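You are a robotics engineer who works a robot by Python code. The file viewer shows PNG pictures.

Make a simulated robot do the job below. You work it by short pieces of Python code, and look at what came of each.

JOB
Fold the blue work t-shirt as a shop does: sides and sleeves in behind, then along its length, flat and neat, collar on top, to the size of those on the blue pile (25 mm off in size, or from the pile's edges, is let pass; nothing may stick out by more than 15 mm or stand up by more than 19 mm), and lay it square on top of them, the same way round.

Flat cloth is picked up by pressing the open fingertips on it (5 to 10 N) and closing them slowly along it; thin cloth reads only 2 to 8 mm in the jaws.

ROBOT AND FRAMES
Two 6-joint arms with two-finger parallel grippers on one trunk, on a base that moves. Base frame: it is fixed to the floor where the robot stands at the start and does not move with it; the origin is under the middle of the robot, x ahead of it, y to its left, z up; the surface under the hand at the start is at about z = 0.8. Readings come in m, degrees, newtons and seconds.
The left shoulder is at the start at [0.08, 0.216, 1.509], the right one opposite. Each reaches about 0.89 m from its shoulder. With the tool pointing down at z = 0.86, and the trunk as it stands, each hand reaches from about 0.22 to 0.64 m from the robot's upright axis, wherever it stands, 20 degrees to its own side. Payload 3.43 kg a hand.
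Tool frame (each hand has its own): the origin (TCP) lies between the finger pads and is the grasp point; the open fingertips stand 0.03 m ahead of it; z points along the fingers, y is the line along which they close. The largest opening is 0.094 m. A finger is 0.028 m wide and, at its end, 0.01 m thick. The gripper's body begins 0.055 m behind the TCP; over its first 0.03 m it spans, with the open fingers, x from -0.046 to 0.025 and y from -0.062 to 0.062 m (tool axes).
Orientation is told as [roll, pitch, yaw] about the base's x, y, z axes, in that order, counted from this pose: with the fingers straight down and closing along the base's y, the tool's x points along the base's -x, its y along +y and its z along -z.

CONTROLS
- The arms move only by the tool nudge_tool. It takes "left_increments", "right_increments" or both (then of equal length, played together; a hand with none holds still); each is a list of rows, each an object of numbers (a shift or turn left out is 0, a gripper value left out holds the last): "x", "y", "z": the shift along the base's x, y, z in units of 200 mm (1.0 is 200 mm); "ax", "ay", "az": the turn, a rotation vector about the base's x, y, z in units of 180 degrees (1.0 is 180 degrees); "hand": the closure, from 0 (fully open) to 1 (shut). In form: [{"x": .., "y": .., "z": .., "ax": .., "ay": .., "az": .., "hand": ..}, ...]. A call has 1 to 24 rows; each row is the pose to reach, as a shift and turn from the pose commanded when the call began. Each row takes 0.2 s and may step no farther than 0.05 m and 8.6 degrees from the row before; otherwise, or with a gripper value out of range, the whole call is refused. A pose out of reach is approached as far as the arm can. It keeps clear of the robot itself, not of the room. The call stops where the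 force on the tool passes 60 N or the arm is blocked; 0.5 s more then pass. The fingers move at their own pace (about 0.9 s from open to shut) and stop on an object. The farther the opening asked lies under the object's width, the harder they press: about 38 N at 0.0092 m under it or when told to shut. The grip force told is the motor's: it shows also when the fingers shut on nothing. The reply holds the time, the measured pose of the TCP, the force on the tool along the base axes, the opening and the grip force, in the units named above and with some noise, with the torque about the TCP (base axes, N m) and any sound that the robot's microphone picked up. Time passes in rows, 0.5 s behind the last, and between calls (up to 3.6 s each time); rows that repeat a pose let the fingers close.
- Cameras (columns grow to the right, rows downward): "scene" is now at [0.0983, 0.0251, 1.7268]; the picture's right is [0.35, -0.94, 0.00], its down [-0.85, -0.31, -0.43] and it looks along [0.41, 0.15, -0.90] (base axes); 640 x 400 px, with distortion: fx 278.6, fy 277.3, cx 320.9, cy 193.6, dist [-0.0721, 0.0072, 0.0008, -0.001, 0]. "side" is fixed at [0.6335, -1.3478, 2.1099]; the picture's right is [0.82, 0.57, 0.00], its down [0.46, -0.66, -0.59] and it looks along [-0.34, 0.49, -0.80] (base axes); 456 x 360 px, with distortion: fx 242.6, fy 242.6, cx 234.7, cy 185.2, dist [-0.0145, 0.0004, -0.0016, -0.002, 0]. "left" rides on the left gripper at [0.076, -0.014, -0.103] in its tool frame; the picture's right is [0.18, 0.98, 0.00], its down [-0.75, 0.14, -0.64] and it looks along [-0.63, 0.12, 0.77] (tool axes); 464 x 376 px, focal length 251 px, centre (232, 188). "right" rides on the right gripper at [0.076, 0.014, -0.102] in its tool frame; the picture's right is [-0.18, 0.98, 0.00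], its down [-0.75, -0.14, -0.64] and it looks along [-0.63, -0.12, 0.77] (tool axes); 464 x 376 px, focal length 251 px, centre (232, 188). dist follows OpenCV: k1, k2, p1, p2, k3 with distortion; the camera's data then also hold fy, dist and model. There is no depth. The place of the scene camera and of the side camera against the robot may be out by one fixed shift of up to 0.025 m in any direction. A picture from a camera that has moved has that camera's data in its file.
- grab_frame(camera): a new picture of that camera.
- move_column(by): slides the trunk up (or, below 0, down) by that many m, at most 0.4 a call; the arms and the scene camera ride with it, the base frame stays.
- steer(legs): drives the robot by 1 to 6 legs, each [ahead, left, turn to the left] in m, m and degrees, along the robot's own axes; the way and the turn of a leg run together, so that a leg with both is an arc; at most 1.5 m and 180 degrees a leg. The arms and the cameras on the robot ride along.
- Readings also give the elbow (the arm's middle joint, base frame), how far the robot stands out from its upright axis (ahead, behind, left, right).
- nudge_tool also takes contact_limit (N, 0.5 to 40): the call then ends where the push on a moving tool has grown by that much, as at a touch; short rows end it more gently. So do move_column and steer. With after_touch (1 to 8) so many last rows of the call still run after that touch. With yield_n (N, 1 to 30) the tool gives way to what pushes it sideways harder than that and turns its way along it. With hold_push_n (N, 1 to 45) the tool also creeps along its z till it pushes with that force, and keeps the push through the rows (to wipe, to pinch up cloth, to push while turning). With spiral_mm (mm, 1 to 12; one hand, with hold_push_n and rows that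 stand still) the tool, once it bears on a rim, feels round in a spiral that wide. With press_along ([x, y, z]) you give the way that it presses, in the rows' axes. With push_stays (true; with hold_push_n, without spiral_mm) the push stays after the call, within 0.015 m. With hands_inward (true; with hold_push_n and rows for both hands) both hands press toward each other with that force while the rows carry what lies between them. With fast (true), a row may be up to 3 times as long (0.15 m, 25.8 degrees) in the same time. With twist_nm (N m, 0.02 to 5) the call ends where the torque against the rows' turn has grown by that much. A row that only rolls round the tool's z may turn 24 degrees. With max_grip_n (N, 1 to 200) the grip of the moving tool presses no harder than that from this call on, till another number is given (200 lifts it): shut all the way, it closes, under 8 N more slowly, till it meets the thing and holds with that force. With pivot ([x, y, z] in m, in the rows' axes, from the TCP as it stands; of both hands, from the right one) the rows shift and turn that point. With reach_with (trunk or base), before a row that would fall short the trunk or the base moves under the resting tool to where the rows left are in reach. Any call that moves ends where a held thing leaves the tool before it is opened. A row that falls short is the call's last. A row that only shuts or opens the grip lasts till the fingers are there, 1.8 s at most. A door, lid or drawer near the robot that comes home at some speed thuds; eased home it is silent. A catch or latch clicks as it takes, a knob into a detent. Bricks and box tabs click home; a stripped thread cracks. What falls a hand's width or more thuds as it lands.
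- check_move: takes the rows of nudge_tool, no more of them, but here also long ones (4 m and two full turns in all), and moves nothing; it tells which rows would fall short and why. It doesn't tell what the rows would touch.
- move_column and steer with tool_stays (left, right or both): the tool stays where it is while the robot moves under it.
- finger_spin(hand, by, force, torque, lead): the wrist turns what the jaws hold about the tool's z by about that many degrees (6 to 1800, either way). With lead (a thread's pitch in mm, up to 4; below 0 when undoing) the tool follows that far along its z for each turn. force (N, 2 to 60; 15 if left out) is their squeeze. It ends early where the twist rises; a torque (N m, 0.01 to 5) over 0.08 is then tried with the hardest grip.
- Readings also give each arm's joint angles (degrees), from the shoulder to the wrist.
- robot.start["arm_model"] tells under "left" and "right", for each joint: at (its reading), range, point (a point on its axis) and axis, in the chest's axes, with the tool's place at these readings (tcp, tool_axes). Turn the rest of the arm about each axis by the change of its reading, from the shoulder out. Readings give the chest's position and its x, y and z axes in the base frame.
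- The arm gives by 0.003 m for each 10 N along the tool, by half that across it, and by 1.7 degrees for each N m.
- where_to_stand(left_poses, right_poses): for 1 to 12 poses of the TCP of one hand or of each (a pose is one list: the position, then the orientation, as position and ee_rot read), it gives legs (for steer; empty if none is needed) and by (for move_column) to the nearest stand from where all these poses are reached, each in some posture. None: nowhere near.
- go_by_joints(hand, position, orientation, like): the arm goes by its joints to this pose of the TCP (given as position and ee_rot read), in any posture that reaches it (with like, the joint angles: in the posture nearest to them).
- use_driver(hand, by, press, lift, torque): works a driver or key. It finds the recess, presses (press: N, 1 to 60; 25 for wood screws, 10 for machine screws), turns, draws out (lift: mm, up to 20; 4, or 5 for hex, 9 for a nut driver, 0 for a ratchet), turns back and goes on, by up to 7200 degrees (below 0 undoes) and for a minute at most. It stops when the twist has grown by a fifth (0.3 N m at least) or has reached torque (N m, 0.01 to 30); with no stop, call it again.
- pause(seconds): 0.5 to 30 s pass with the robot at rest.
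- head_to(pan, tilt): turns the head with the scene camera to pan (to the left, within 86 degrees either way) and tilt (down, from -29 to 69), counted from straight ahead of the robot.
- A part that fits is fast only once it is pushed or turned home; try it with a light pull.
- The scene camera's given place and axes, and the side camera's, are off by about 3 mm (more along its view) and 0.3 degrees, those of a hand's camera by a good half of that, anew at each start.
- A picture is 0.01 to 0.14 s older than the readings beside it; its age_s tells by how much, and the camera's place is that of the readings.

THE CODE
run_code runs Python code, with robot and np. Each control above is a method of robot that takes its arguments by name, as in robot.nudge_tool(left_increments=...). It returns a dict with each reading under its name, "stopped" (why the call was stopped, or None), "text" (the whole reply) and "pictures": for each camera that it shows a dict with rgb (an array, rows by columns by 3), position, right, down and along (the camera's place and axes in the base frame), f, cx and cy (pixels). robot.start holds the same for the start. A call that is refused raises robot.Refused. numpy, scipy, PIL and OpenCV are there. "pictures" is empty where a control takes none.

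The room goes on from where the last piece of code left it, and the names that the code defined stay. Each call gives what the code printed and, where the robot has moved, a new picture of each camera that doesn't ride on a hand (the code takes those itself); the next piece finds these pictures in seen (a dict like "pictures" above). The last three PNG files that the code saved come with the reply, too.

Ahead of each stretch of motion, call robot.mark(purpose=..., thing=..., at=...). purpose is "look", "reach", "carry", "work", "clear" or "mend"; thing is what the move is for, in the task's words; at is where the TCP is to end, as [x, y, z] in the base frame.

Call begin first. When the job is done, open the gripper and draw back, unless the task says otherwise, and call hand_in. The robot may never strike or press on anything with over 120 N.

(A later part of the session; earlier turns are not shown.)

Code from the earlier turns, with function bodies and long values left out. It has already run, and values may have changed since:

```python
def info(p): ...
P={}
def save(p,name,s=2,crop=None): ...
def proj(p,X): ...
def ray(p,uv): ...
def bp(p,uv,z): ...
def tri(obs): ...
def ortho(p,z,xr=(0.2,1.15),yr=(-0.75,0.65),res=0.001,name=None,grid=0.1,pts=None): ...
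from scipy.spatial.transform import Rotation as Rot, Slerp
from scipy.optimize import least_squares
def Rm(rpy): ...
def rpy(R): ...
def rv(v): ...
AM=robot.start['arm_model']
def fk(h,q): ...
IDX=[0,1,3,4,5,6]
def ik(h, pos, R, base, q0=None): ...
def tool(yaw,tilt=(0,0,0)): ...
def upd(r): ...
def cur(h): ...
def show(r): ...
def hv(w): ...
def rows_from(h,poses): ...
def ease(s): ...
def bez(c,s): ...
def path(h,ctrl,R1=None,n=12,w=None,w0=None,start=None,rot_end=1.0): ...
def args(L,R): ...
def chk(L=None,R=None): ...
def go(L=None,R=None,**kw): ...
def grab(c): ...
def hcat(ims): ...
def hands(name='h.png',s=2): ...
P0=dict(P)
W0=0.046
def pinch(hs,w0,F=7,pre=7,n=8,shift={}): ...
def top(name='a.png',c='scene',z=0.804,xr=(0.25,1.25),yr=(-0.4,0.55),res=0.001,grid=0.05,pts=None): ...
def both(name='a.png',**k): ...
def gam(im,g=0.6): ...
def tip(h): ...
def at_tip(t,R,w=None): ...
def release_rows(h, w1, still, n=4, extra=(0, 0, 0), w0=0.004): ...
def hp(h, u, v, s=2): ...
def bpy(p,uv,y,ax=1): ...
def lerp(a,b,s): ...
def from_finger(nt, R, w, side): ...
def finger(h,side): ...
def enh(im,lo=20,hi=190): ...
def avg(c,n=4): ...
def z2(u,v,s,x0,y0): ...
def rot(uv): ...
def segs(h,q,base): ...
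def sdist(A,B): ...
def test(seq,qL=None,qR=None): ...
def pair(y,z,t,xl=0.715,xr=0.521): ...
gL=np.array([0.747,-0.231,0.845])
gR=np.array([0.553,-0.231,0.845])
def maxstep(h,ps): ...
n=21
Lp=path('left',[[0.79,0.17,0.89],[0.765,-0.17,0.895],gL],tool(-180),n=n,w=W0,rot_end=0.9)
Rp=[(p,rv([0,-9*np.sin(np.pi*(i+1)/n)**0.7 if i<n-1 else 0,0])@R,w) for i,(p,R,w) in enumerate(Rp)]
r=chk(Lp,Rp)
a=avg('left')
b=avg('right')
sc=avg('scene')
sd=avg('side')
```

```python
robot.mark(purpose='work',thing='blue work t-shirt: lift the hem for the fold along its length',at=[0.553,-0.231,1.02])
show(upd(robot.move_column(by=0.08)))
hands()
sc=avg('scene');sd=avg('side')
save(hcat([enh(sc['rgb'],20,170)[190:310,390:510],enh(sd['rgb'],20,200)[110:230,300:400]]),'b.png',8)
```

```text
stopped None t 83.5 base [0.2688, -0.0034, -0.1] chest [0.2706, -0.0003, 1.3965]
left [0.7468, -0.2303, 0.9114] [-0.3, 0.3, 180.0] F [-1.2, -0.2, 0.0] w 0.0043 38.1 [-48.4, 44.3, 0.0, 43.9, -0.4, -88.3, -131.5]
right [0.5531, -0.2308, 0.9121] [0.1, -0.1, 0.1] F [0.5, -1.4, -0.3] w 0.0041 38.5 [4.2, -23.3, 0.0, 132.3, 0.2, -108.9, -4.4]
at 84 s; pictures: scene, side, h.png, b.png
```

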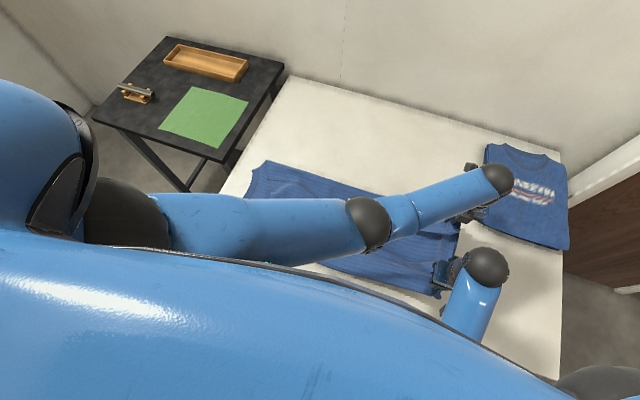

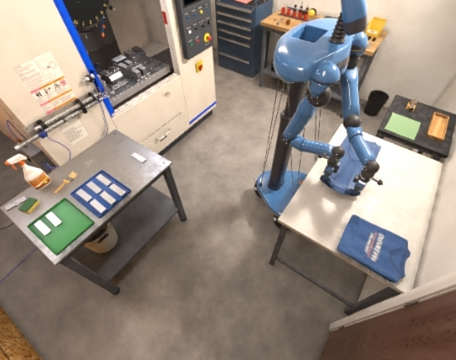

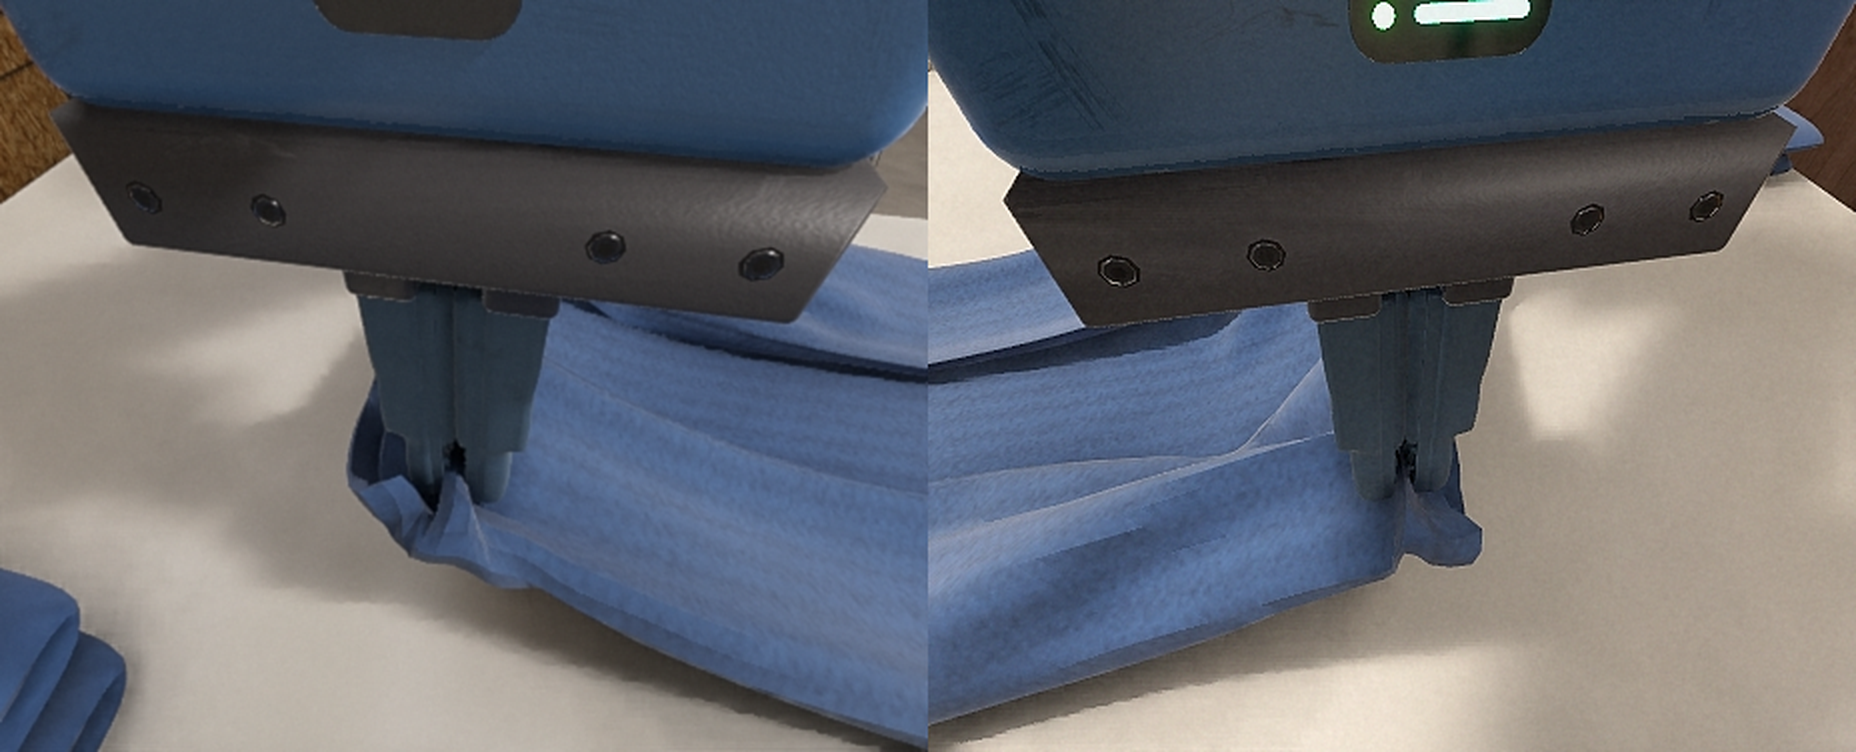

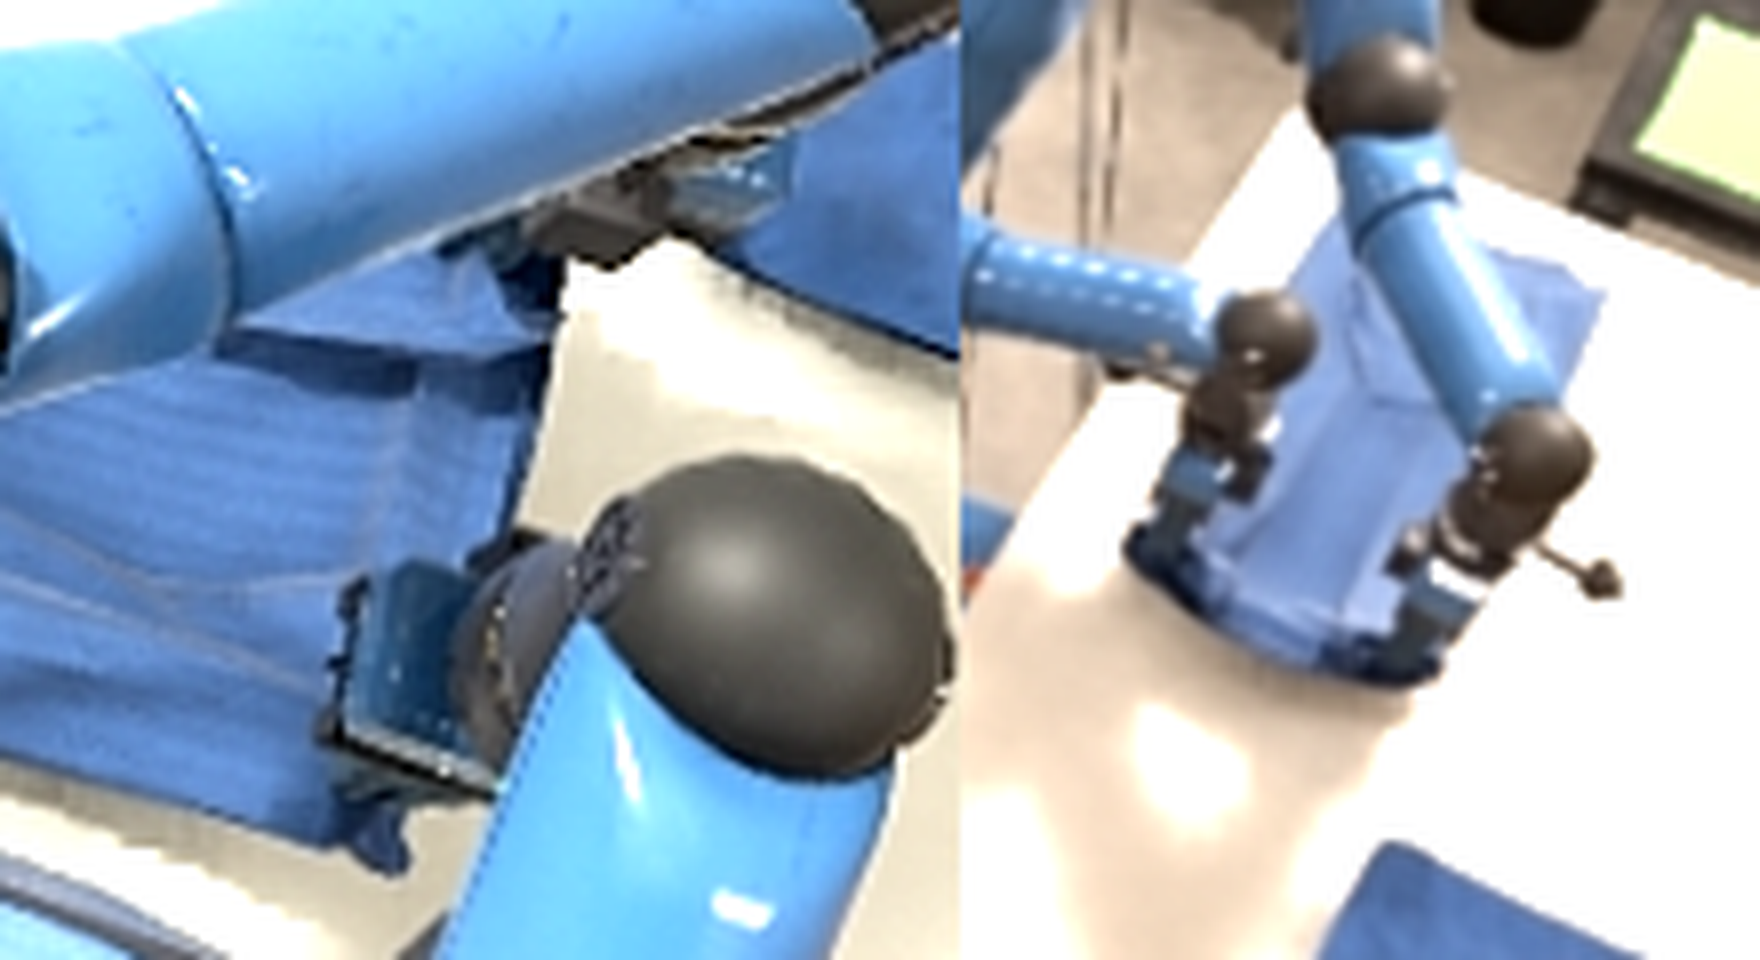

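```python
SD0=dict(P0['side']);SD0['position']=SD0['position']+np.array([-0.004,-0.008,0])
for z in (0.1,0.15,0.2,0.25,0.3,0.35):
    print(z,[bp(SD0,z2(*u,4,200,0),z)[:2].round(3).tolist() for u in [(268,775),(355,712),(150,685),(320,775),(290,822),(365,718),(243,858)]])
print('leg foot',bp(SD0,z2(287,1057,4,200,0),0).round(3),bp(SD0,z2(278,1052,4,200,0),0).round(3),bp(SD0,z2(296,1058,4,200,0),0).round(3))
ortho(SD0,0.2,xr=(-0.45,0.65),yr=(-0.8,0.45),res=0.001,grid=0.05,name='a.png')
for y in (-0.3,-0.48,-0.6):
  for x in (0.9,0.94,0.98,1.02):
    r=robot.where_to_stand(left_poses=[[x,y+0.21,0.86,0,0,0]],right_poses=[[x,y-0.21,0.86,0,0,0]]);print(x,y,r['text'].replace('\n',' '))
```

```text
0.1 [[0.101, -0.042], [0.187, 0.264], [-0.309, 0.03], [0.208, 0.033], [0.216, -0.13], [0.218, 0.261], [0.174, -0.281]]
0.15 [[0.114, -0.074], [0.198, 0.224], [-0.286, -0.005], [0.219, -0.001], [0.226, -0.161], [0.228, 0.221], [0.185, -0.308]]
0.2 [[0.127, -0.107], [0.209, 0.184], [-0.262, -0.039], [0.229, -0.036], [0.236, -0.191], [0.238, 0.181], [0.197, -0.335]]
0.25 [[0.14, -0.14], [0.22, 0.143], [-0.239, -0.074], [0.24, -0.07], [0.246, -0.222], [0.248, 0.141], [0.208, -0.362]]
0.3 [[0.154, -0.172], [0.231, 0.103], [-0.216, -0.108], [0.25, -0.105], [0.257, -0.252], [0.259, 0.1], [0.219, -0.388]]
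0.35 [[0.167, -0.205], [0.242, 0.063], [-0.192, -0.142], [0.261, -0.139], [0.267, -0.283], [0.269, 0.06], [0.231, -0.415]]
leg foot [ 0.491 -0.598  0.   ] [ 0.469 -0.6    0.   ] [ 0.508 -0.589  0.   ]
0.9 -0.3 legs: [[0.0, -0.075, 0.0]] by: -0.2
0.94 -0.3 legs: None by: None
0.98 -0.3 legs: None by: None
1.02 -0.3 legs: None by: None
0.9 -0.48 legs: None by: None
0.94 -0.48 legs: None by: None
0.98 -0.48 legs: None by: None
1.02 -0.48 legs: None by: None
0.9 -0.6 legs: [[0.375, -0.975, 0.0], [0.0, 0.0, 15.0]] by: 0.0
0.94 -0.6 legs: [[0.375, -0.975, 0.0], [0.0, 0.0, 15.0]] by: 0.0
0.98 -0.6 legs: [[0.45, -0.975, 0.0], [0.0, 0.0, 15.0]] by: 0.0
1.02 -0.6 legs: [[0.45, -0.975, 0.0], [0.0, 0.0, 15.0]] by: 0.0
at 84 s; pictures: scene, side, a.png
```

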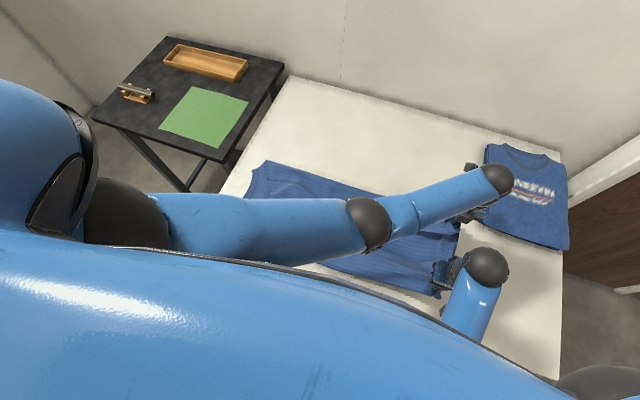

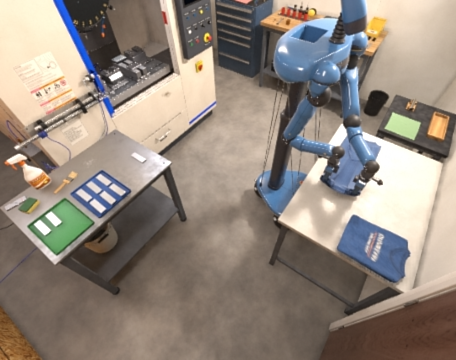

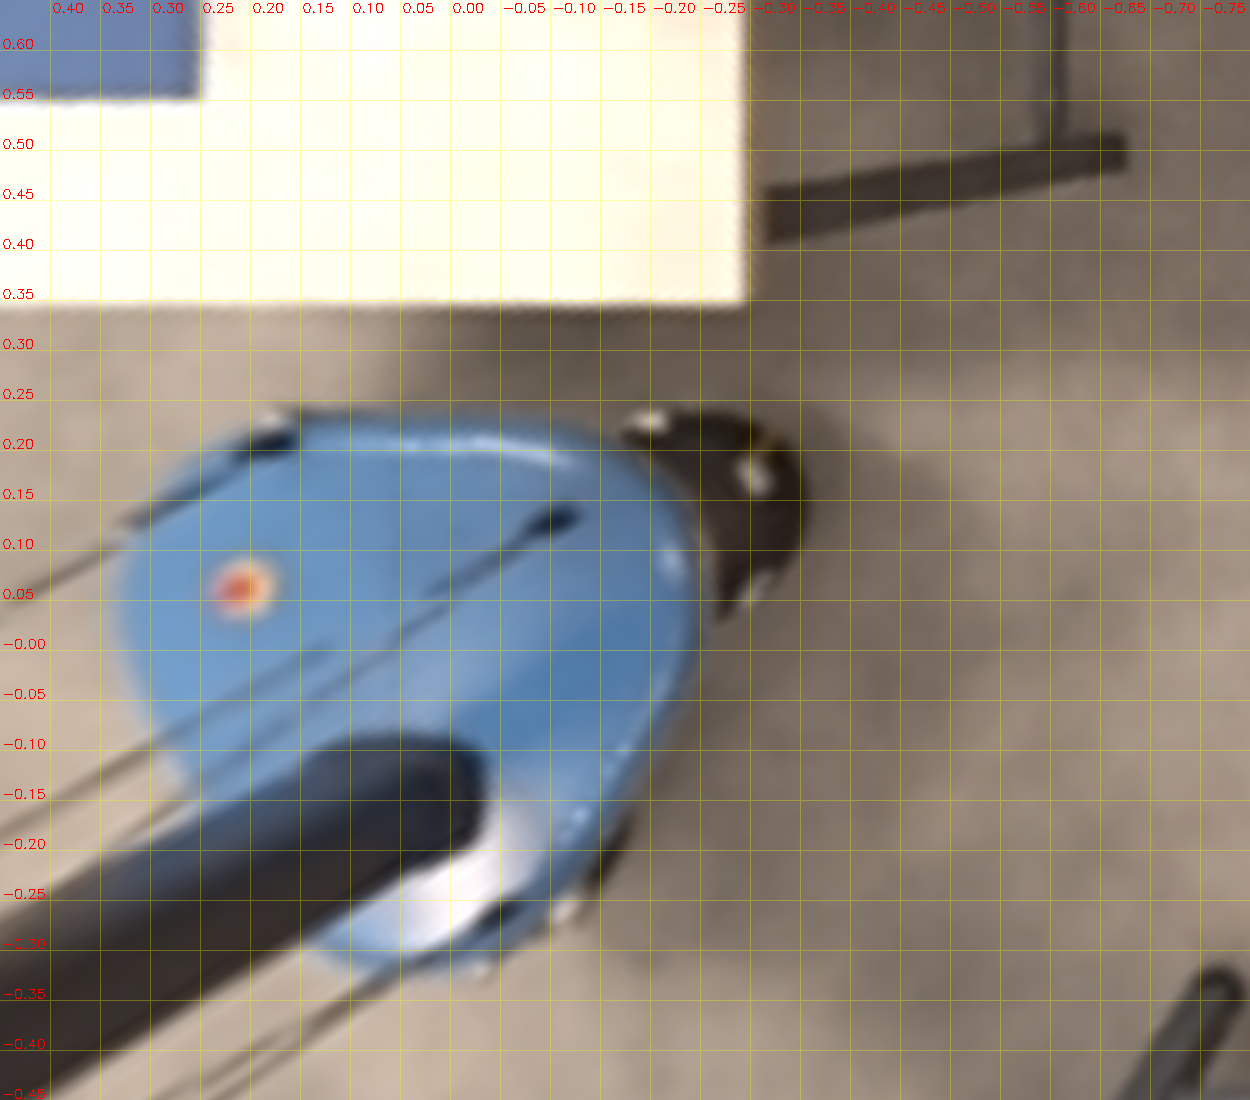

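```python
for y in (-0.45,-0.55,-0.7):
  for x in (0.78,0.82,0.85,0.88):
    r=robot.where_to_stand(left_poses=[[x,y+0.21,0.86,0,0,0]],right_poses=[[x,y-0.21,0.86,0,0,0]]);print(x,y,r['text'].replace('\n',' '))
def ik(h,pos,R,base,q0=None):
    Rb=rv([0,0,base[2]]);o=np.array([base[0],base[1],base[3]])
    p=Rb.T@(np.array(pos)-o);Rt=Rb.T@R
    rg=np.array(AM[h]['range'])[IDX]
    q0=np.array(AM[h]['at'] if q0 is None else q0,float)
    q0[3]=max(q0[3],35)
    def f(x):
        q=np.zeros(7);q[IDX]=x;a,b,_=fk(h,q)
        return np.r_[a-p,0.2*Rot.from_matrix(b@Rt.T).as_rotvec()]
    best=None
    for k in range(3):
        x0=q0[IDX].copy()
        if k: x0[1]=10;x0[2]=(90,60)[k-1]
        s_=least_squares(f,np.clip(x0,rg[:,0]+.1,rg[:,1]-.1),bounds=(rg[:,0],rg[:,1]),x_scale=30,max_nfev=60)
        if best is None or s_.cost<best.cost: best=s_
        if best.cost<1e-8: break
    q=np.zeros(7);q[IDX]=best.x
    return q,np.linalg.norm(best.fun),[Rb@a+o for a in fk(h,q)[2]]
def pr(c,ang,t,half=0.097):
    # c: middle of the two fingertips; ang: turn of the hand line about z; t: lean about the hand line (+ points to +y at ang 0)
    Rz=rv([0,0,ang]);u=Rz[:,0]
    return at_tip(np.array(c)+u*half,Rz@tool(-180,(t,0,0)))[:2],at_tip(np.array(c)-u*half,Rz@tool(0,(t,0,0)))[:2]
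xc=0.607
seq=[((0.27,0,0,1.508),*pr((0.65,-0.231,0.992),0,0)),
     ((0.27,0,0,1.508),*pr((xc+0.085,-0.35,1.045),0,-35)),
     ((0.185,-0.45,0,1.508),*pr((xc,-0.80,1.045),0,-35)),
     ((0.185,-0.45,0,1.508),*pr((xc,-0.65,1.07),0,-35)),
     ((0.185,-0.30,0,1.508),*pr((xc,-0.5,1.0),0,-35)),
     ((0.185,-0.30,0,1.508),*pr((xc,-0.39,0.83),0,-30)),
     ((0.185,-0.30,0,1.508),*pr((xc,-0.31,0.825),0,0)),
     ((0.185,-0.75,0,1.3),*pr((xc,-0.70,0.85),0,30)),
     ((0.185,-0.75,0,1.3),*pr((xc,-0.635,0.805),0,55)),
     ((0.185,-0.75,0,1.5),*pr((xc,-0.635,1.005),0,55)),
     ((0.185,-0.75,0,1.5),*pr((xc,-0.635,1.03),0,0)),
     ((0.185,-0.75,0,1.5),*pr((xc+0.1,-0.635,1.17),20,-35)),
     ((0.185,-0.75,0,1.5),*pr((0.85,-0.68,1.19),55,-55)),
     ((0.185,-0.75,0,1.5),*pr((0.95,-0.72,1.19),90,-65)),
     ((0.185,-0.48,0,1.3),*pr((1.13,-0.48,1.17),90,-75)),
     ((0.185,-0.48,0,1.3),*pr((0.83,-0.48,0.85),90,-60)),
     ((0.29,-0.25,-15,1.3),*pr((1.16,-0.48,1.17),90,-70)),
     ((0.29,-0.25,-15,1.3),*pr((0.83,-0.48,0.85),90,-60)),
     ]
q_=test(seq)
```

```text
0.78 -0.45 legs: [[0.0, -0.225, 0.0]] by: -0.1
0.82 -0.45 legs: [[0.0, -0.225, 0.0]] by: -0.1
0.85 -0.45 legs: [[0.0, -0.225, 0.0]] by: -0.1
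0.88 -0.45 legs: None by: None
0.78 -0.55 legs: [[0.0, -0.3, 0.0], [0.0, 0.0, 15.0]] by: -0.1
0.82 -0.55 legs: [[0.0, -0.3, 0.0], [0.0, 0.0, 15.0]] by: -0.1
0.85 -0.55 legs: [[0.0, -0.225, 0.0]] by: -0.2
0.88 -0.55 legs: None by: None
0.78 -0.7 legs: [[0.15, -0.975, 0.0]] by: 0.0
0.82 -0.7 legs: [[0.15, -0.975, 0.0]] by: 0.0
0.85 -0.7 legs: [[0.225, -0.975, 0.0]] by: 0.0
0.88 -0.7 legs: [[0.225, -0.975, 0.0]] by: 0.0
[0.27 0.   0.   1.51] [ 0.75 -0.23  1.02] L [ -48.   45.   43.    0.  -88. -132.] 0.0 R [   4.  -23.  132.   -0. -109.   -4.] 0.0 gap 0.147 elb z 1.28 1.16
[0.27 0.   0.   1.51] [ 0.79 -0.33  1.07] L [ -44.   50.   34.   28.  -61. -144.] 0.0 R [  -0.  -16.  128.  -37. -108.  -13.] 0.0 gap 0.139 elb z 1.31 1.15
[ 0.18 -0.45  0.    1.51] [ 0.7  -0.78  1.07] L [ -44.   50.   34.   28.  -61. -144.] 0.0 R [  -0.  -16.  128.  -37. -108.  -13.] 0.0 gap 0.139 elb z 1.31 1.15
[ 0.18 -0.45  0.    1.51] [ 0.7  -0.63  1.09] L [ -33.   29.   78.   29.  -86. -144.] 0.0 R [ -30.  -15.  129.  -37. -115.   11.] 0.049 gap 0.147 elb z 1.21 1.15
[ 0.18 -0.3   0.    1.51] [ 0.7  -0.48  1.02] L [ -33.   28.   67.   30.  -76. -150.] 0.0 R [ -31.  -13.  117.  -34. -115.   18.] 0.017 gap 0.119 elb z 1.2 1.15
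[ 0.18 -0.3   0.    1.51] [ 0.7  -0.38  0.86] L [ -24.   28.   36.   32.  -56. -172.] 0.005 R [-45.   2.  74. -21. -97.  46.] 0.0 gap 0.122 elb z 1.21 1.15
[ 0.18 -0.3   0.    1.51] [ 0.7  -0.31  0.86] L [ -27.   30.   38.    0.  -68. -153.] 0.0 R [-40.  -4.  85.   0. -81.  40.] 0.0 gap 0.121 elb z 1.21 1.14
[ 0.18 -0.75  0.    1.3 ] [ 0.7  -0.72  0.88] L [ -33.   28.   77.  -30. -115. -158.] 0.021 R [ -31.   -8.  126.   26. -100.   40.] 0.0 gap 0.077 elb z 1.0 0.94
[ 0.18 -0.75  0.    1.3 ] [ 0.7  -0.66  0.82] L [ -34.   30.   54.  -48. -114. -155.] 0.0 R [-29. -12. 109.  49. -71.  24.] 0.0 gap 0.099 elb z 1.01 0.94
[ 0.18 -0.75  0.    1.5 ] [ 0.7  -0.66  1.02] L [ -34.   30.   54.  -48. -114. -155.] 0.0 R [-29. -12. 109.  49. -71.  24.] 0.0 gap 0.099 elb z 1.21 1.14
[ 0.18 -0.75  0.    1.5 ] [ 0.7  -0.64  1.06] L [ -13.   18.   97.   -0. -115. -167.] 0.0 R [ -53.   11.  105.    0. -115.   53.] 0.007 gap 0.046 elb z 1.17 1.15
[ 0.18 -0.75  0.    1.5 ] [ 0.79 -0.59  1.19] L [   7.   30.   96.   37. -112. -148.] 0.0 R [ -56.   26.   95.  -46. -115.    7.] 0.083 gap 0.09 elb z 1.2 1.19
[ 0.18 -0.75  0.    1.5 ] [ 0.89 -0.59  1.21] L [   5.   26.   95.   33.  -76. -125.] 0.0 R [-40.  27.  94. -53. -97. -33.] 0.0 gap 0.157 elb z 1.19 1.19
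[ 0.18 -0.75  0.    1.5 ] [ 0.92 -0.62  1.2 ] L [-11.  24.  92. -12. -52. -78.] 0.0 R [-17.  26.  89. -20. -53. -70.] 0.0 gap 0.194 elb z 1.18 1.19
[ 0.18 -0.48  0.    1.3 ] [ 1.1  -0.38  1.18] L [-11.  62.  47. -18. -36. -73.] 0.0 R [-11.  62.  47. -18. -36. -73.] 0.0 gap 0.194 elb z 1.16 1.16
[ 0.18 -0.48  0.    1.3 ] [ 0.8  -0.38  0.86] L [-18.   4.  97. -22. -45. -64.] 0.0 R [-18.   4.  97. -22. -45. -64.] 0.0 gap 0.194 elb z 0.94 0.94
[  0.29  -0.25 -15.     1.3 ] [ 1.13 -0.38  1.18] L [-17.  54.  66. -35. -59. -58.] 0.0 R [  -6.   60.   55.   12.  -46. -101.] 0.0 gap 0.192 elb z 1.12 1.15
[  0.29  -0.25 -15.     1.3 ] [ 0.8  -0.38  0.86] L [-43.   4.  98. -51. -69. -28.] 0.0 R [   2.   -4.  106.   21.  -45. -114.] 0.0 gap 0.186 elb z 0.94 0.94
at 84 s; pictures: scene, side
```

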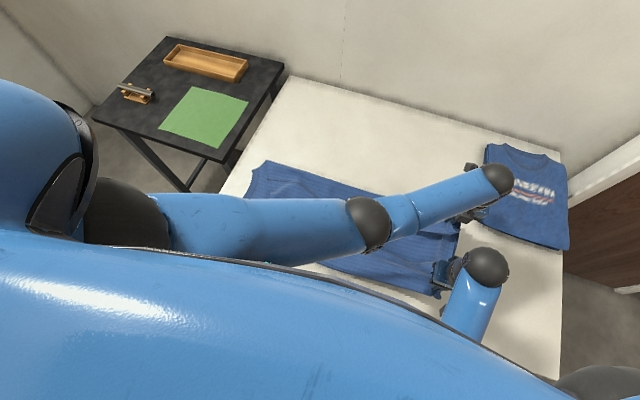

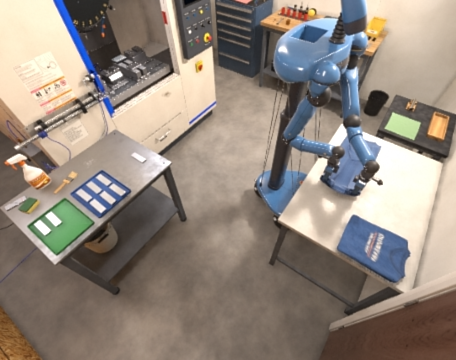

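```python
LU=0.3641;LF=0.3201;LT=0.205
print([np.linalg.norm(np.array(AM['left']['point'][a])-AM['left']['point'][b]) for a,b in((1,3),(3,5))],np.linalg.norm(np.array(AM['left']['tcp'])-AM['left']['point'][5]))
def aik(h,p,R,base):
    Rb=rv([0,0,base[2]]);sg=1 if h=='left' else -1
    S=np.array([base[0],base[1],base[3]])+Rb@[0.0797,sg*0.2156,0]
    W=np.array(p)-LT*R[:,2];d=Rb.T@(W-S);r=np.hypot(d[0],d[1]);D=np.hypot(r,d[2])
    if D>LU+LF-1e-4 or D<0.1: return None
    az=np.arctan2(d[1],d[0]);th=np.arctan2(r,-d[2])
    a=np.arccos((LU**2+D*D-LF**2)/(2*LU*D));b=np.arccos((LF**2+D*D-LU**2)/(2*LF*D))
    er=Rb@[np.cos(az),np.sin(az),0];ez=np.array([0,0,1.])
    E=S+LU*(np.sin(th-a)*er-np.cos(th-a)*ez);f=(W-E)/LF
    j6=np.degrees(np.arccos(np.clip(f@R[:,2],-1,1)))
    n0=np.cross(er,ez);n=np.cross(R[:,2],f);n/=np.linalg.norm(n)+1e-9
    j5=np.degrees(np.arctan2(np.cross(n,n0)@f,n@n0))
    j7=np.degrees(np.arctan2(np.cross(-n,R[:,1])@R[:,2],-n@R[:,1]))
    return dict(j1=np.degrees(az),j2=np.degrees(th-a),j4=np.degrees(a+b),j5=j5,j6=j6,j7=j7,seg=[(S,E),(E,W),(W,np.array(p))],E=E,D=D)
def margin(base,pp,v=False):
    out=[];A=[]
    for h,(p,R) in zip(('left','right'),pp):
        k=aik(h,p,R,base)
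        if k is None: return -99
        A.append(k)
        out+=[107-abs(k['j1']),k['j2']+60,145-k['j4'],(k['j4']-18),115-k['j6'],k['j6']-15,170-abs(k['j7']),(k['E'][2]-0.87)*500]
    g=sdist(A[0]['seg'],A[1]['seg']);out.append((g-0.10)*500)
    if v: print([{a:round(b) for a,b in k.items() if a[0]=='j'} for k in A],round(g,3))
    return min(out)
def free(x,y):
    dx=max(0.467-x,x-0.51,0);dy=max(-0.60-y,y+0.56,0)
    return np.hypot(dx,dy)>=0.32 and (x<=0.29 or y<-0.9)
def search(pps,chests,xs=np.arange(0.1,0.3,0.02),ys=np.arange(-0.9,-0.15,0.03),hs=range(-45,21,10),top_=5):
    res=[]
    for x in xs:
        for y in ys:
            if not free(x,y): continue
            for hd in hs:
                for cz in chests:
                    m=99
                    for pp in pps:
                        m=min(m,margin((x,y,hd,cz),pp))
                        if m<-30: break
                    res.append((round(m,1),round(x,2),round(y,2),hd,cz))
    res.sort(reverse=True);print([tuple(map(float,r)) for r in res[:top_]]);return res
margin((0.27,0,0,1.508),pr((0.65,-0.231,0.992),0,0),True)
xc=0.607
D_=[pr((xc,-0.80,1.04),0,-40)];M_=[pr((xc,-0.6,1.02),0,-40),pr((xc,-0.47,0.95),0,-35)];F_=[pr((xc,-0.39,0.83),0,-30),pr((xc,-0.31,0.825),0,0)]
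r1=search(D_+M_+F_,[1.508]);r2=search(D_,[1.508]);r3=search(M_+F_,[1.508])
C_=[pr((xc,-0.675,0.835),0,45),pr((xc,-0.635,0.805),0,50)]
r4=search(C_,[1.25,1.3,1.35,1.4])
L_=[pr((1.16,-0.48,1.17),90,-70),pr((0.83,-0.48,0.85),90,-60)]
r5=search(L_,[1.25,1.3,1.35])
```

```text
[np.float64(0.3642492827721147), np.float64(0.319685611186991)] 0.20500024390229388
[{'j1': -48, 'j2': 51, 'j4': 30, 'j5': 0, 'j6': 81, 'j7': 132}, {'j1': -4, 'j2': -17, 'j4': 119, 'j5': 0, 'j6': 102, 'j7': -4}] 0.147
[(12.1, 0.28, -0.21, -45.0, 1.508), (10.7, 0.28, -0.24, -35.0, 1.508), (9.9, 0.26, -0.21, -45.0, 1.508), (8.6, 0.26, -0.24, -35.0, 1.508), (7.8, 0.24, -0.21, -45.0, 1.508)]
[(32.2, 0.28, -0.24, -45.0, 1.508), (31.8, 0.28, -0.27, -45.0, 1.508), (31.5, 0.26, -0.27, -45.0, 1.508), (31.4, 0.22, -0.27, -45.0, 1.508), (31.3, 0.24, -0.27, -45.0, 1.508)]
[(17.9, 0.28, -0.18, -35.0, 1.508), (17.2, 0.28, -0.18, -45.0, 1.508), (17.0, 0.26, -0.18, -35.0, 1.508), (16.8, 0.26, -0.18, -25.0, 1.508), (16.6, 0.28, -0.18, -25.0, 1.508)]
[(12.2, 0.12, -0.66, -35.0, 1.4), (11.0, 0.14, -0.63, -35.0, 1.4), (10.8, 0.12, -0.6, -45.0, 1.4), (10.5, 0.14, -0.69, -25.0, 1.4), (10.1, 0.14, -0.66, -35.0, 1.4)]
[(22.0, 0.28, -0.3, -5.0, 1.3), (21.5, 0.28, -0.3, -15.0, 1.3), (21.2, 0.28, -0.27, -15.0, 1.3), (19.4, 0.28, -0.27, -5.0, 1.3), (19.0, 0.28, -0.24, -15.0, 1.3)]
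at 84 s; pictures: none, as the robot has not moved
```

```python
def cam_at(h,pos,R):
    p0,R0_=np.array(robot.start[h+'_position']),Rm(robot.start[h+'_ee_rot']);c=P0[h];T=R@R0_.T
    return dict(position=np.array(pos)+T@(c['position']-p0),right=T@c['right'],down=T@c['down'],along=T@c['along'],f=c['f'],cx=c['cx'],cy=c['cy'])
cl=cam_at('left',[0.487,0.2362,0.9826],Rm([-0.2,-0.1,-89.9]));cr=cam_at('right',[0.4857,-0.2399,0.8844],Rm([0.2,0.1,89.6]))
A1=tri([(cl,hp('left',660,657)),(cr,hp('right',1187,483))]);A2=tri([(cl,hp('left',694,493)),(cr,hp('right',1110,695))]);print(A1,A2)
print('stop',tri([(cl,hp('left',765,708)),(cr,hp('right',1098,482))]))
# cable lines from the left anchor: planes of both cameras
def plane(c,a,b): n=np.cross(ray(c,a),ray(c,b));return n/np.linalg.norm(n)
for la in ((925,490),(925,590)):
    for ra in ((930,272),(930,305)):
        d=np.cross(plane(cl,hp('left',660,657),hp('left',*la)),plane(cr,hp('right',1187,483),hp('right',*ra)));d/=d[2]
        print(la,ra,(A1[0]+d*(0.79-A1[0][2])).round(3),(A1[0]+d*(1.35-A1[0][2])).round(3))
for u in ((640,520),(637,600),(645,700)): print('rim',bp(cl,hp('left',*u),A1[0][2]-0.03).round(3))
def aik(h,p,R,base):
    Rb=rv([0,0,base[2]]);sg=1 if h=='left' else -1
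    S=np.array([base[0],base[1],base[3]])+Rb@[0.0797,sg*0.2156,0]
    W=np.array(p)-LT*R[:,2];d=Rb.T@(W-S);r=np.hypot(d[0],d[1]);D=np.hypot(r,d[2])
    if D>LU+LF-1e-4 or D<0.1: return None
    az=np.arctan2(d[1],d[0]);th=np.arctan2(r,-d[2])
    a=np.arccos((LU**2+D*D-LF**2)/(2*LU*D));b=np.arccos((LF**2+D*D-LU**2)/(2*LF*D))
    er=Rb@[np.cos(az),np.sin(az),0];ez=np.array([0,0,1.])
    E=S+LU*(np.sin(th-a)*er-np.cos(th-a)*ez);fa=th+b+np.radians(6.7);f=np.sin(fa)*er-np.cos(fa)*ez
    j6=np.degrees(np.arccos(np.clip(f@R[:,2],-1,1)))
    n0=np.cross(er,ez);n=np.cross(R[:,2],f);n/=np.linalg.norm(n)+1e-9
    j5=np.degrees(np.arctan2(np.cross(n,n0)@f,n@n0))
    j7=np.degrees(np.arctan2(np.cross(-n,R[:,1])@R[:,2],-n@R[:,1]))
    return dict(j1=np.degrees(az),j2=np.degrees(th-a)-5.7,j4=np.degrees(a+b)+12.4,j5=j5,j6=j6,j7=-j7,seg=[(S,E),(E,W),(W,np.array(p))],E=E,D=D)
def margin(base,pp,v=False):
    out=[];A=[]
    for h,(p,R) in zip(('left','right'),pp):
        k=aik(h,p,R,base)
        if k is None: return -99
        A.append(k)
        j7=k['j7']-360 if (h=='left' and k['j7']>60) else k['j7']
        out+=[107-abs(k['j1']),k['j2']+66,147-k['j4'],(k['j4']-25),115-k['j6'],k['j6']-15,172-abs(j7),(k['E'][2]-0.87)*500]
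    g=sdist(A[0]['seg'],A[1]['seg']);out.append((g-0.10)*500)
    if v: print([{a:round(b) for a,b in k.items() if a[0]=='j'} for k in A],round(g,3))
    return min(out)
margin((0.27,0,0,1.508),pr((0.65,-0.231,0.992),0,0),True)
xs=np.arange(0.1,0.26,0.02)
r1=search(D_+M_+F_,[1.508],xs=xs)
r4=search(C_,[1.3,1.35,1.4,1.45],xs=xs)
r5=search(L_,[1.25,1.3,1.35])
```

```text
(array([0.22336807, 0.10921891, 0.27812272]), [array([1., 0.]), array([ 1., -0.])]) (array([ 0.15039984, -0.16373825,  0.27945434]), [array([ 1.1, -0.1]), array([ 1.7, -0.3])])
stop (array([0.08231604, 0.14348266, 0.26902966]), [array([0.8, 0. ]), array([0.7, 0. ])])
(925, 490) (930, 272) [0.155 0.066 0.79 ] [0.08  0.019 1.35 ]
(925, 490) (930, 305) [0.136 0.052 0.79 ] [ 0.04 -0.01  1.35]
(925, 590) (930, 272) [0.105 0.121 0.79 ] [-0.025  0.133  1.35 ]
(925, 590) (930, 305) [0.076 0.109 0.79 ] [-0.085  0.108  1.35 ]
rim [ 0.232 -0.112  0.248]
rim [0.242 0.026 0.248]
rim [0.235 0.161 0.248]
[{'j1': -48, 'j2': 45, 'j4': 43, 'j5': 0, 'j6': 88, 'j7': -132}, {'j1': -4, 'j2': -23, 'j4': 132, 'j5': 0, 'j6': 109, 'j7': 4}] 0.147
[(8.6, 0.24, -0.21, -45.0, 1.508), (7.4, 0.24, -0.24, -35.0, 1.508), (6.5, 0.22, -0.21, -45.0, 1.508), (4.8, 0.2, -0.21, -45.0, 1.508), (3.0, 0.24, -0.24, -45.0, 1.508)]
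[(11.8, 0.18, -0.75, -25.0, 1.45), (11.7, 0.16, -0.75, -25.0, 1.45), (11.6, 0.16, -0.72, -35.0, 1.45), (11.6, 0.14, -0.72, -35.0, 1.45), (11.3, 0.18, -0.78, -15.0, 1.45)]
[(28.5, 0.28, -0.3, -5.0, 1.3), (28.1, 0.28, -0.3, -15.0, 1.3), (26.6, 0.28, -0.27, -15.0, 1.3), (24.8, 0.28, -0.27, -5.0, 1.3), (24.4, 0.28, -0.24, -15.0, 1.3)]
at 84 s; pictures: none, as the robot has not moved
```

```python
for hd in (0,-12,-24,-35): print(hd,margin((0.24,-0.243,hd,1.508),pr((0.621,-0.471,0.992),0,0),True))
show(upd(robot.move_column(by=0.111)))
robot.mark(purpose='work',thing='blue work t-shirt: draw the strip to the right end of the table by its hem',at=[0.524,-0.471,1.023])
show(upd(robot.steer(legs=[[-0.03,-0.24,0]])))
hands();both(xr=(0.35,1.05),yr=(-0.7,0.3))
```

```text
[{'j1': -48, 'j2': 44, 'j4': 44, 'j5': 0, 'j6': 88, 'j7': -132}, {'j1': -3, 'j2': -23, 'j4': 132, 'j5': 0, 'j6': 109, 'j7': 3}] 0.146
0 6.294591872584192
[{'j1': -38, 'j2': 34, 'j4': 63, 'j5': 0, 'j6': 97, 'j7': -130}, {'j1': 12, 'j2': -15, 'j4': 126, 'j5': 0, 'j6': 111, 'j7': 0}] 0.149
-12 4.159611944714683
[{'j1': -27, 'j2': 25, 'j4': 77, 'j5': 0, 'j6': 102, 'j7': -129}, {'j1': 24, 'j2': -7, 'j4': 119, 'j5': 0, 'j6': 112, 'j7': 0}] 0.151
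-24 3.280185300543451
[{'j1': -16, 'j2': 18, 'j4': 88, 'j5': 0, 'j6': 106, 'j7': -129}, {'j1': 34, 'j2': -1, 'j4': 112, 'j5': 0, 'j6': 111, 'j7': 1}] 0.151
-35 3.5292169458470113
stopped None t 85.7 base [0.2688, -0.0034, -0.1] chest [0.2708, -0.0004, 1.5076]
left [0.747, -0.2305, 1.0224] [-0.2, 0.3, 180.0] F [0.2, -1.4, -1.5] w 0.0043 38.6 [-48.4, 44.4, 0.0, 43.8, -0.4, -88.2, -131.5]
right [0.5532, -0.2313, 1.0225] [0.1, -0.1, 0.1] F [1.8, 0.0, -1.8] w 0.0041 37.5 [4.3, -23.4, 0.0, 132.2, 0.1, -108.7, -4.5]
stopped None t 88.2 base [0.2367, -0.2336, -0.2] chest [0.2407, -0.2328, 1.5076]
left [0.7164, -0.4651, 1.0231] [-0.1, 0.2, 179.8] F [-0.6, -0.2, -0.2] w 0.0043 37.4 [-48.4, 44.4, 0.0, 43.8, -0.4, -88.2, -131.5]
right [0.5221, -0.465, 1.0233] [0.0, -0.1, 0.0] F [0.2, -1.3, -1.0] w 0.0041 37.4 [4.2, -23.4, 0.0, 132.2, 0.1, -108.8, -4.4]
at 89 s; pictures: scene, side, h.png, a.png
```

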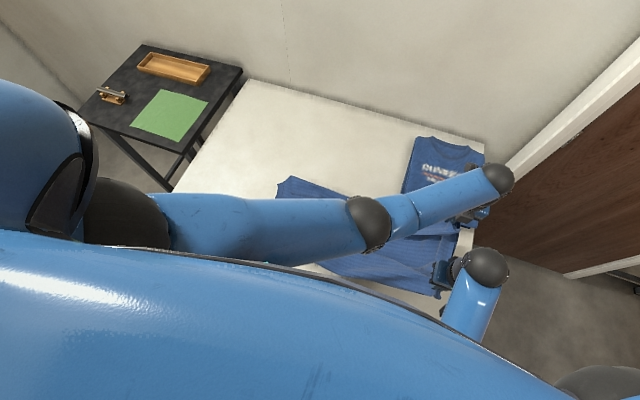

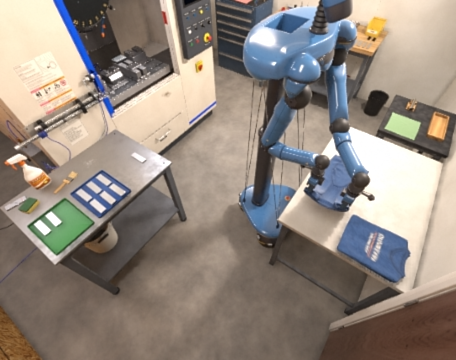

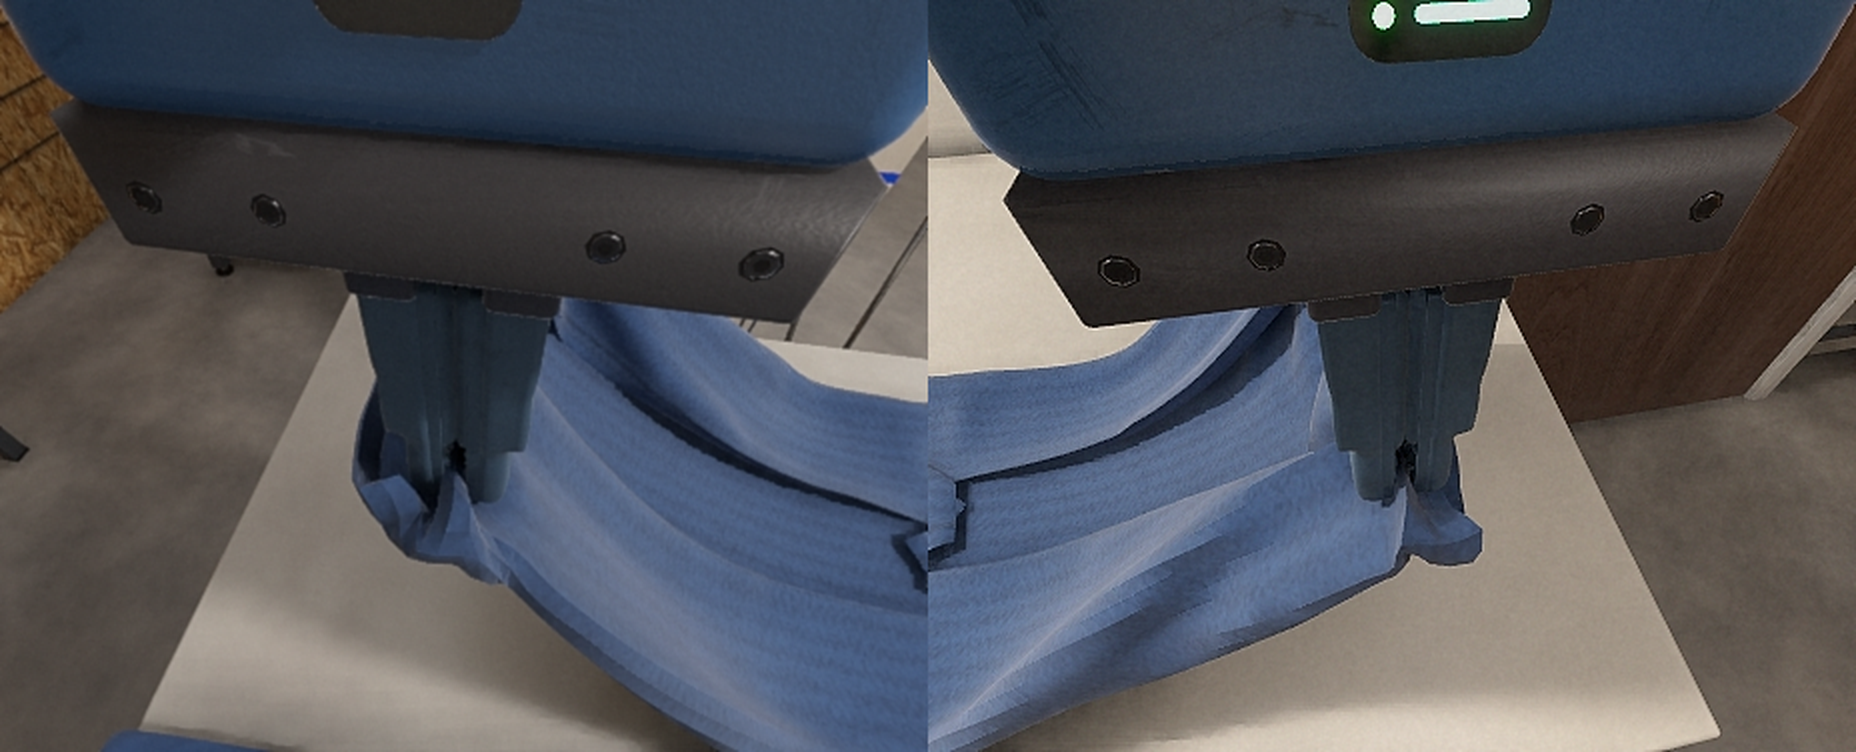

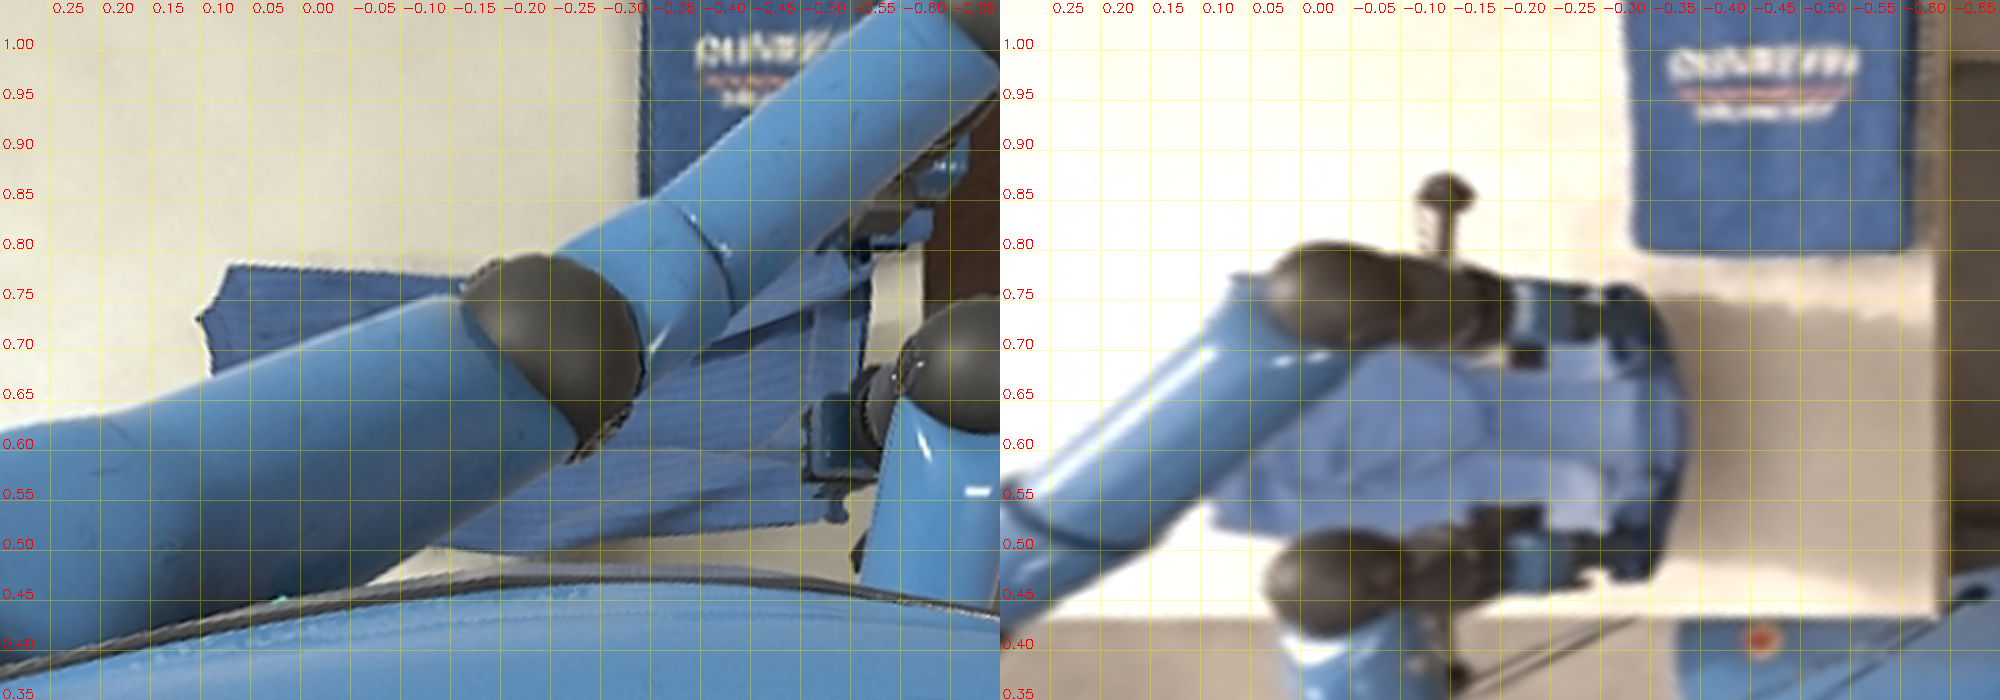

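```python
print('table corner',bp(P['right'],hp('right',1719,736),0.8).round(3),'edge',bp(P['right'],hp('right',1560,400),0.8).round(3),bp(P['left'],hp('left',143,728),0.8).round(3),bp(P['left'],hp('left',345,310),0.8).round(3))
show(upd(robot.steer(legs=[[0,0,-35]],tool_stays='both')))
hands();both(xr=(0.35,1.05),yr=(-0.7,0.3))
```

```text
table corner [ 0.437 -0.627  0.8  ] edge [ 0.661 -0.633  0.8  ] [ 0.799 -0.624  0.8  ] [ 0.47  -0.625  0.8  ]
stopped None t 94.1 base [0.2414, -0.232, -34.2] chest [0.2402, -0.2358, 1.5076]
left [0.7191, -0.4596, 1.023] [-0.2, 0.3, -179.5] F [0.9, -2.1, -0.6] w 0.0043 38.4 [-16.6, 17.7, 0.0, 88.7, -0.3, -106.4, -128.7]
right [0.5256, -0.4627, 1.0226] [0.2, -0.2, 0.9] F [-0.2, -0.3, 0.0] w 0.0041 38.3 [-33.6, -0.9, 0.0, 112.6, 0.2, -111.5, -1.5]
at 94 s; pictures: scene, side, h.png, a.png
```

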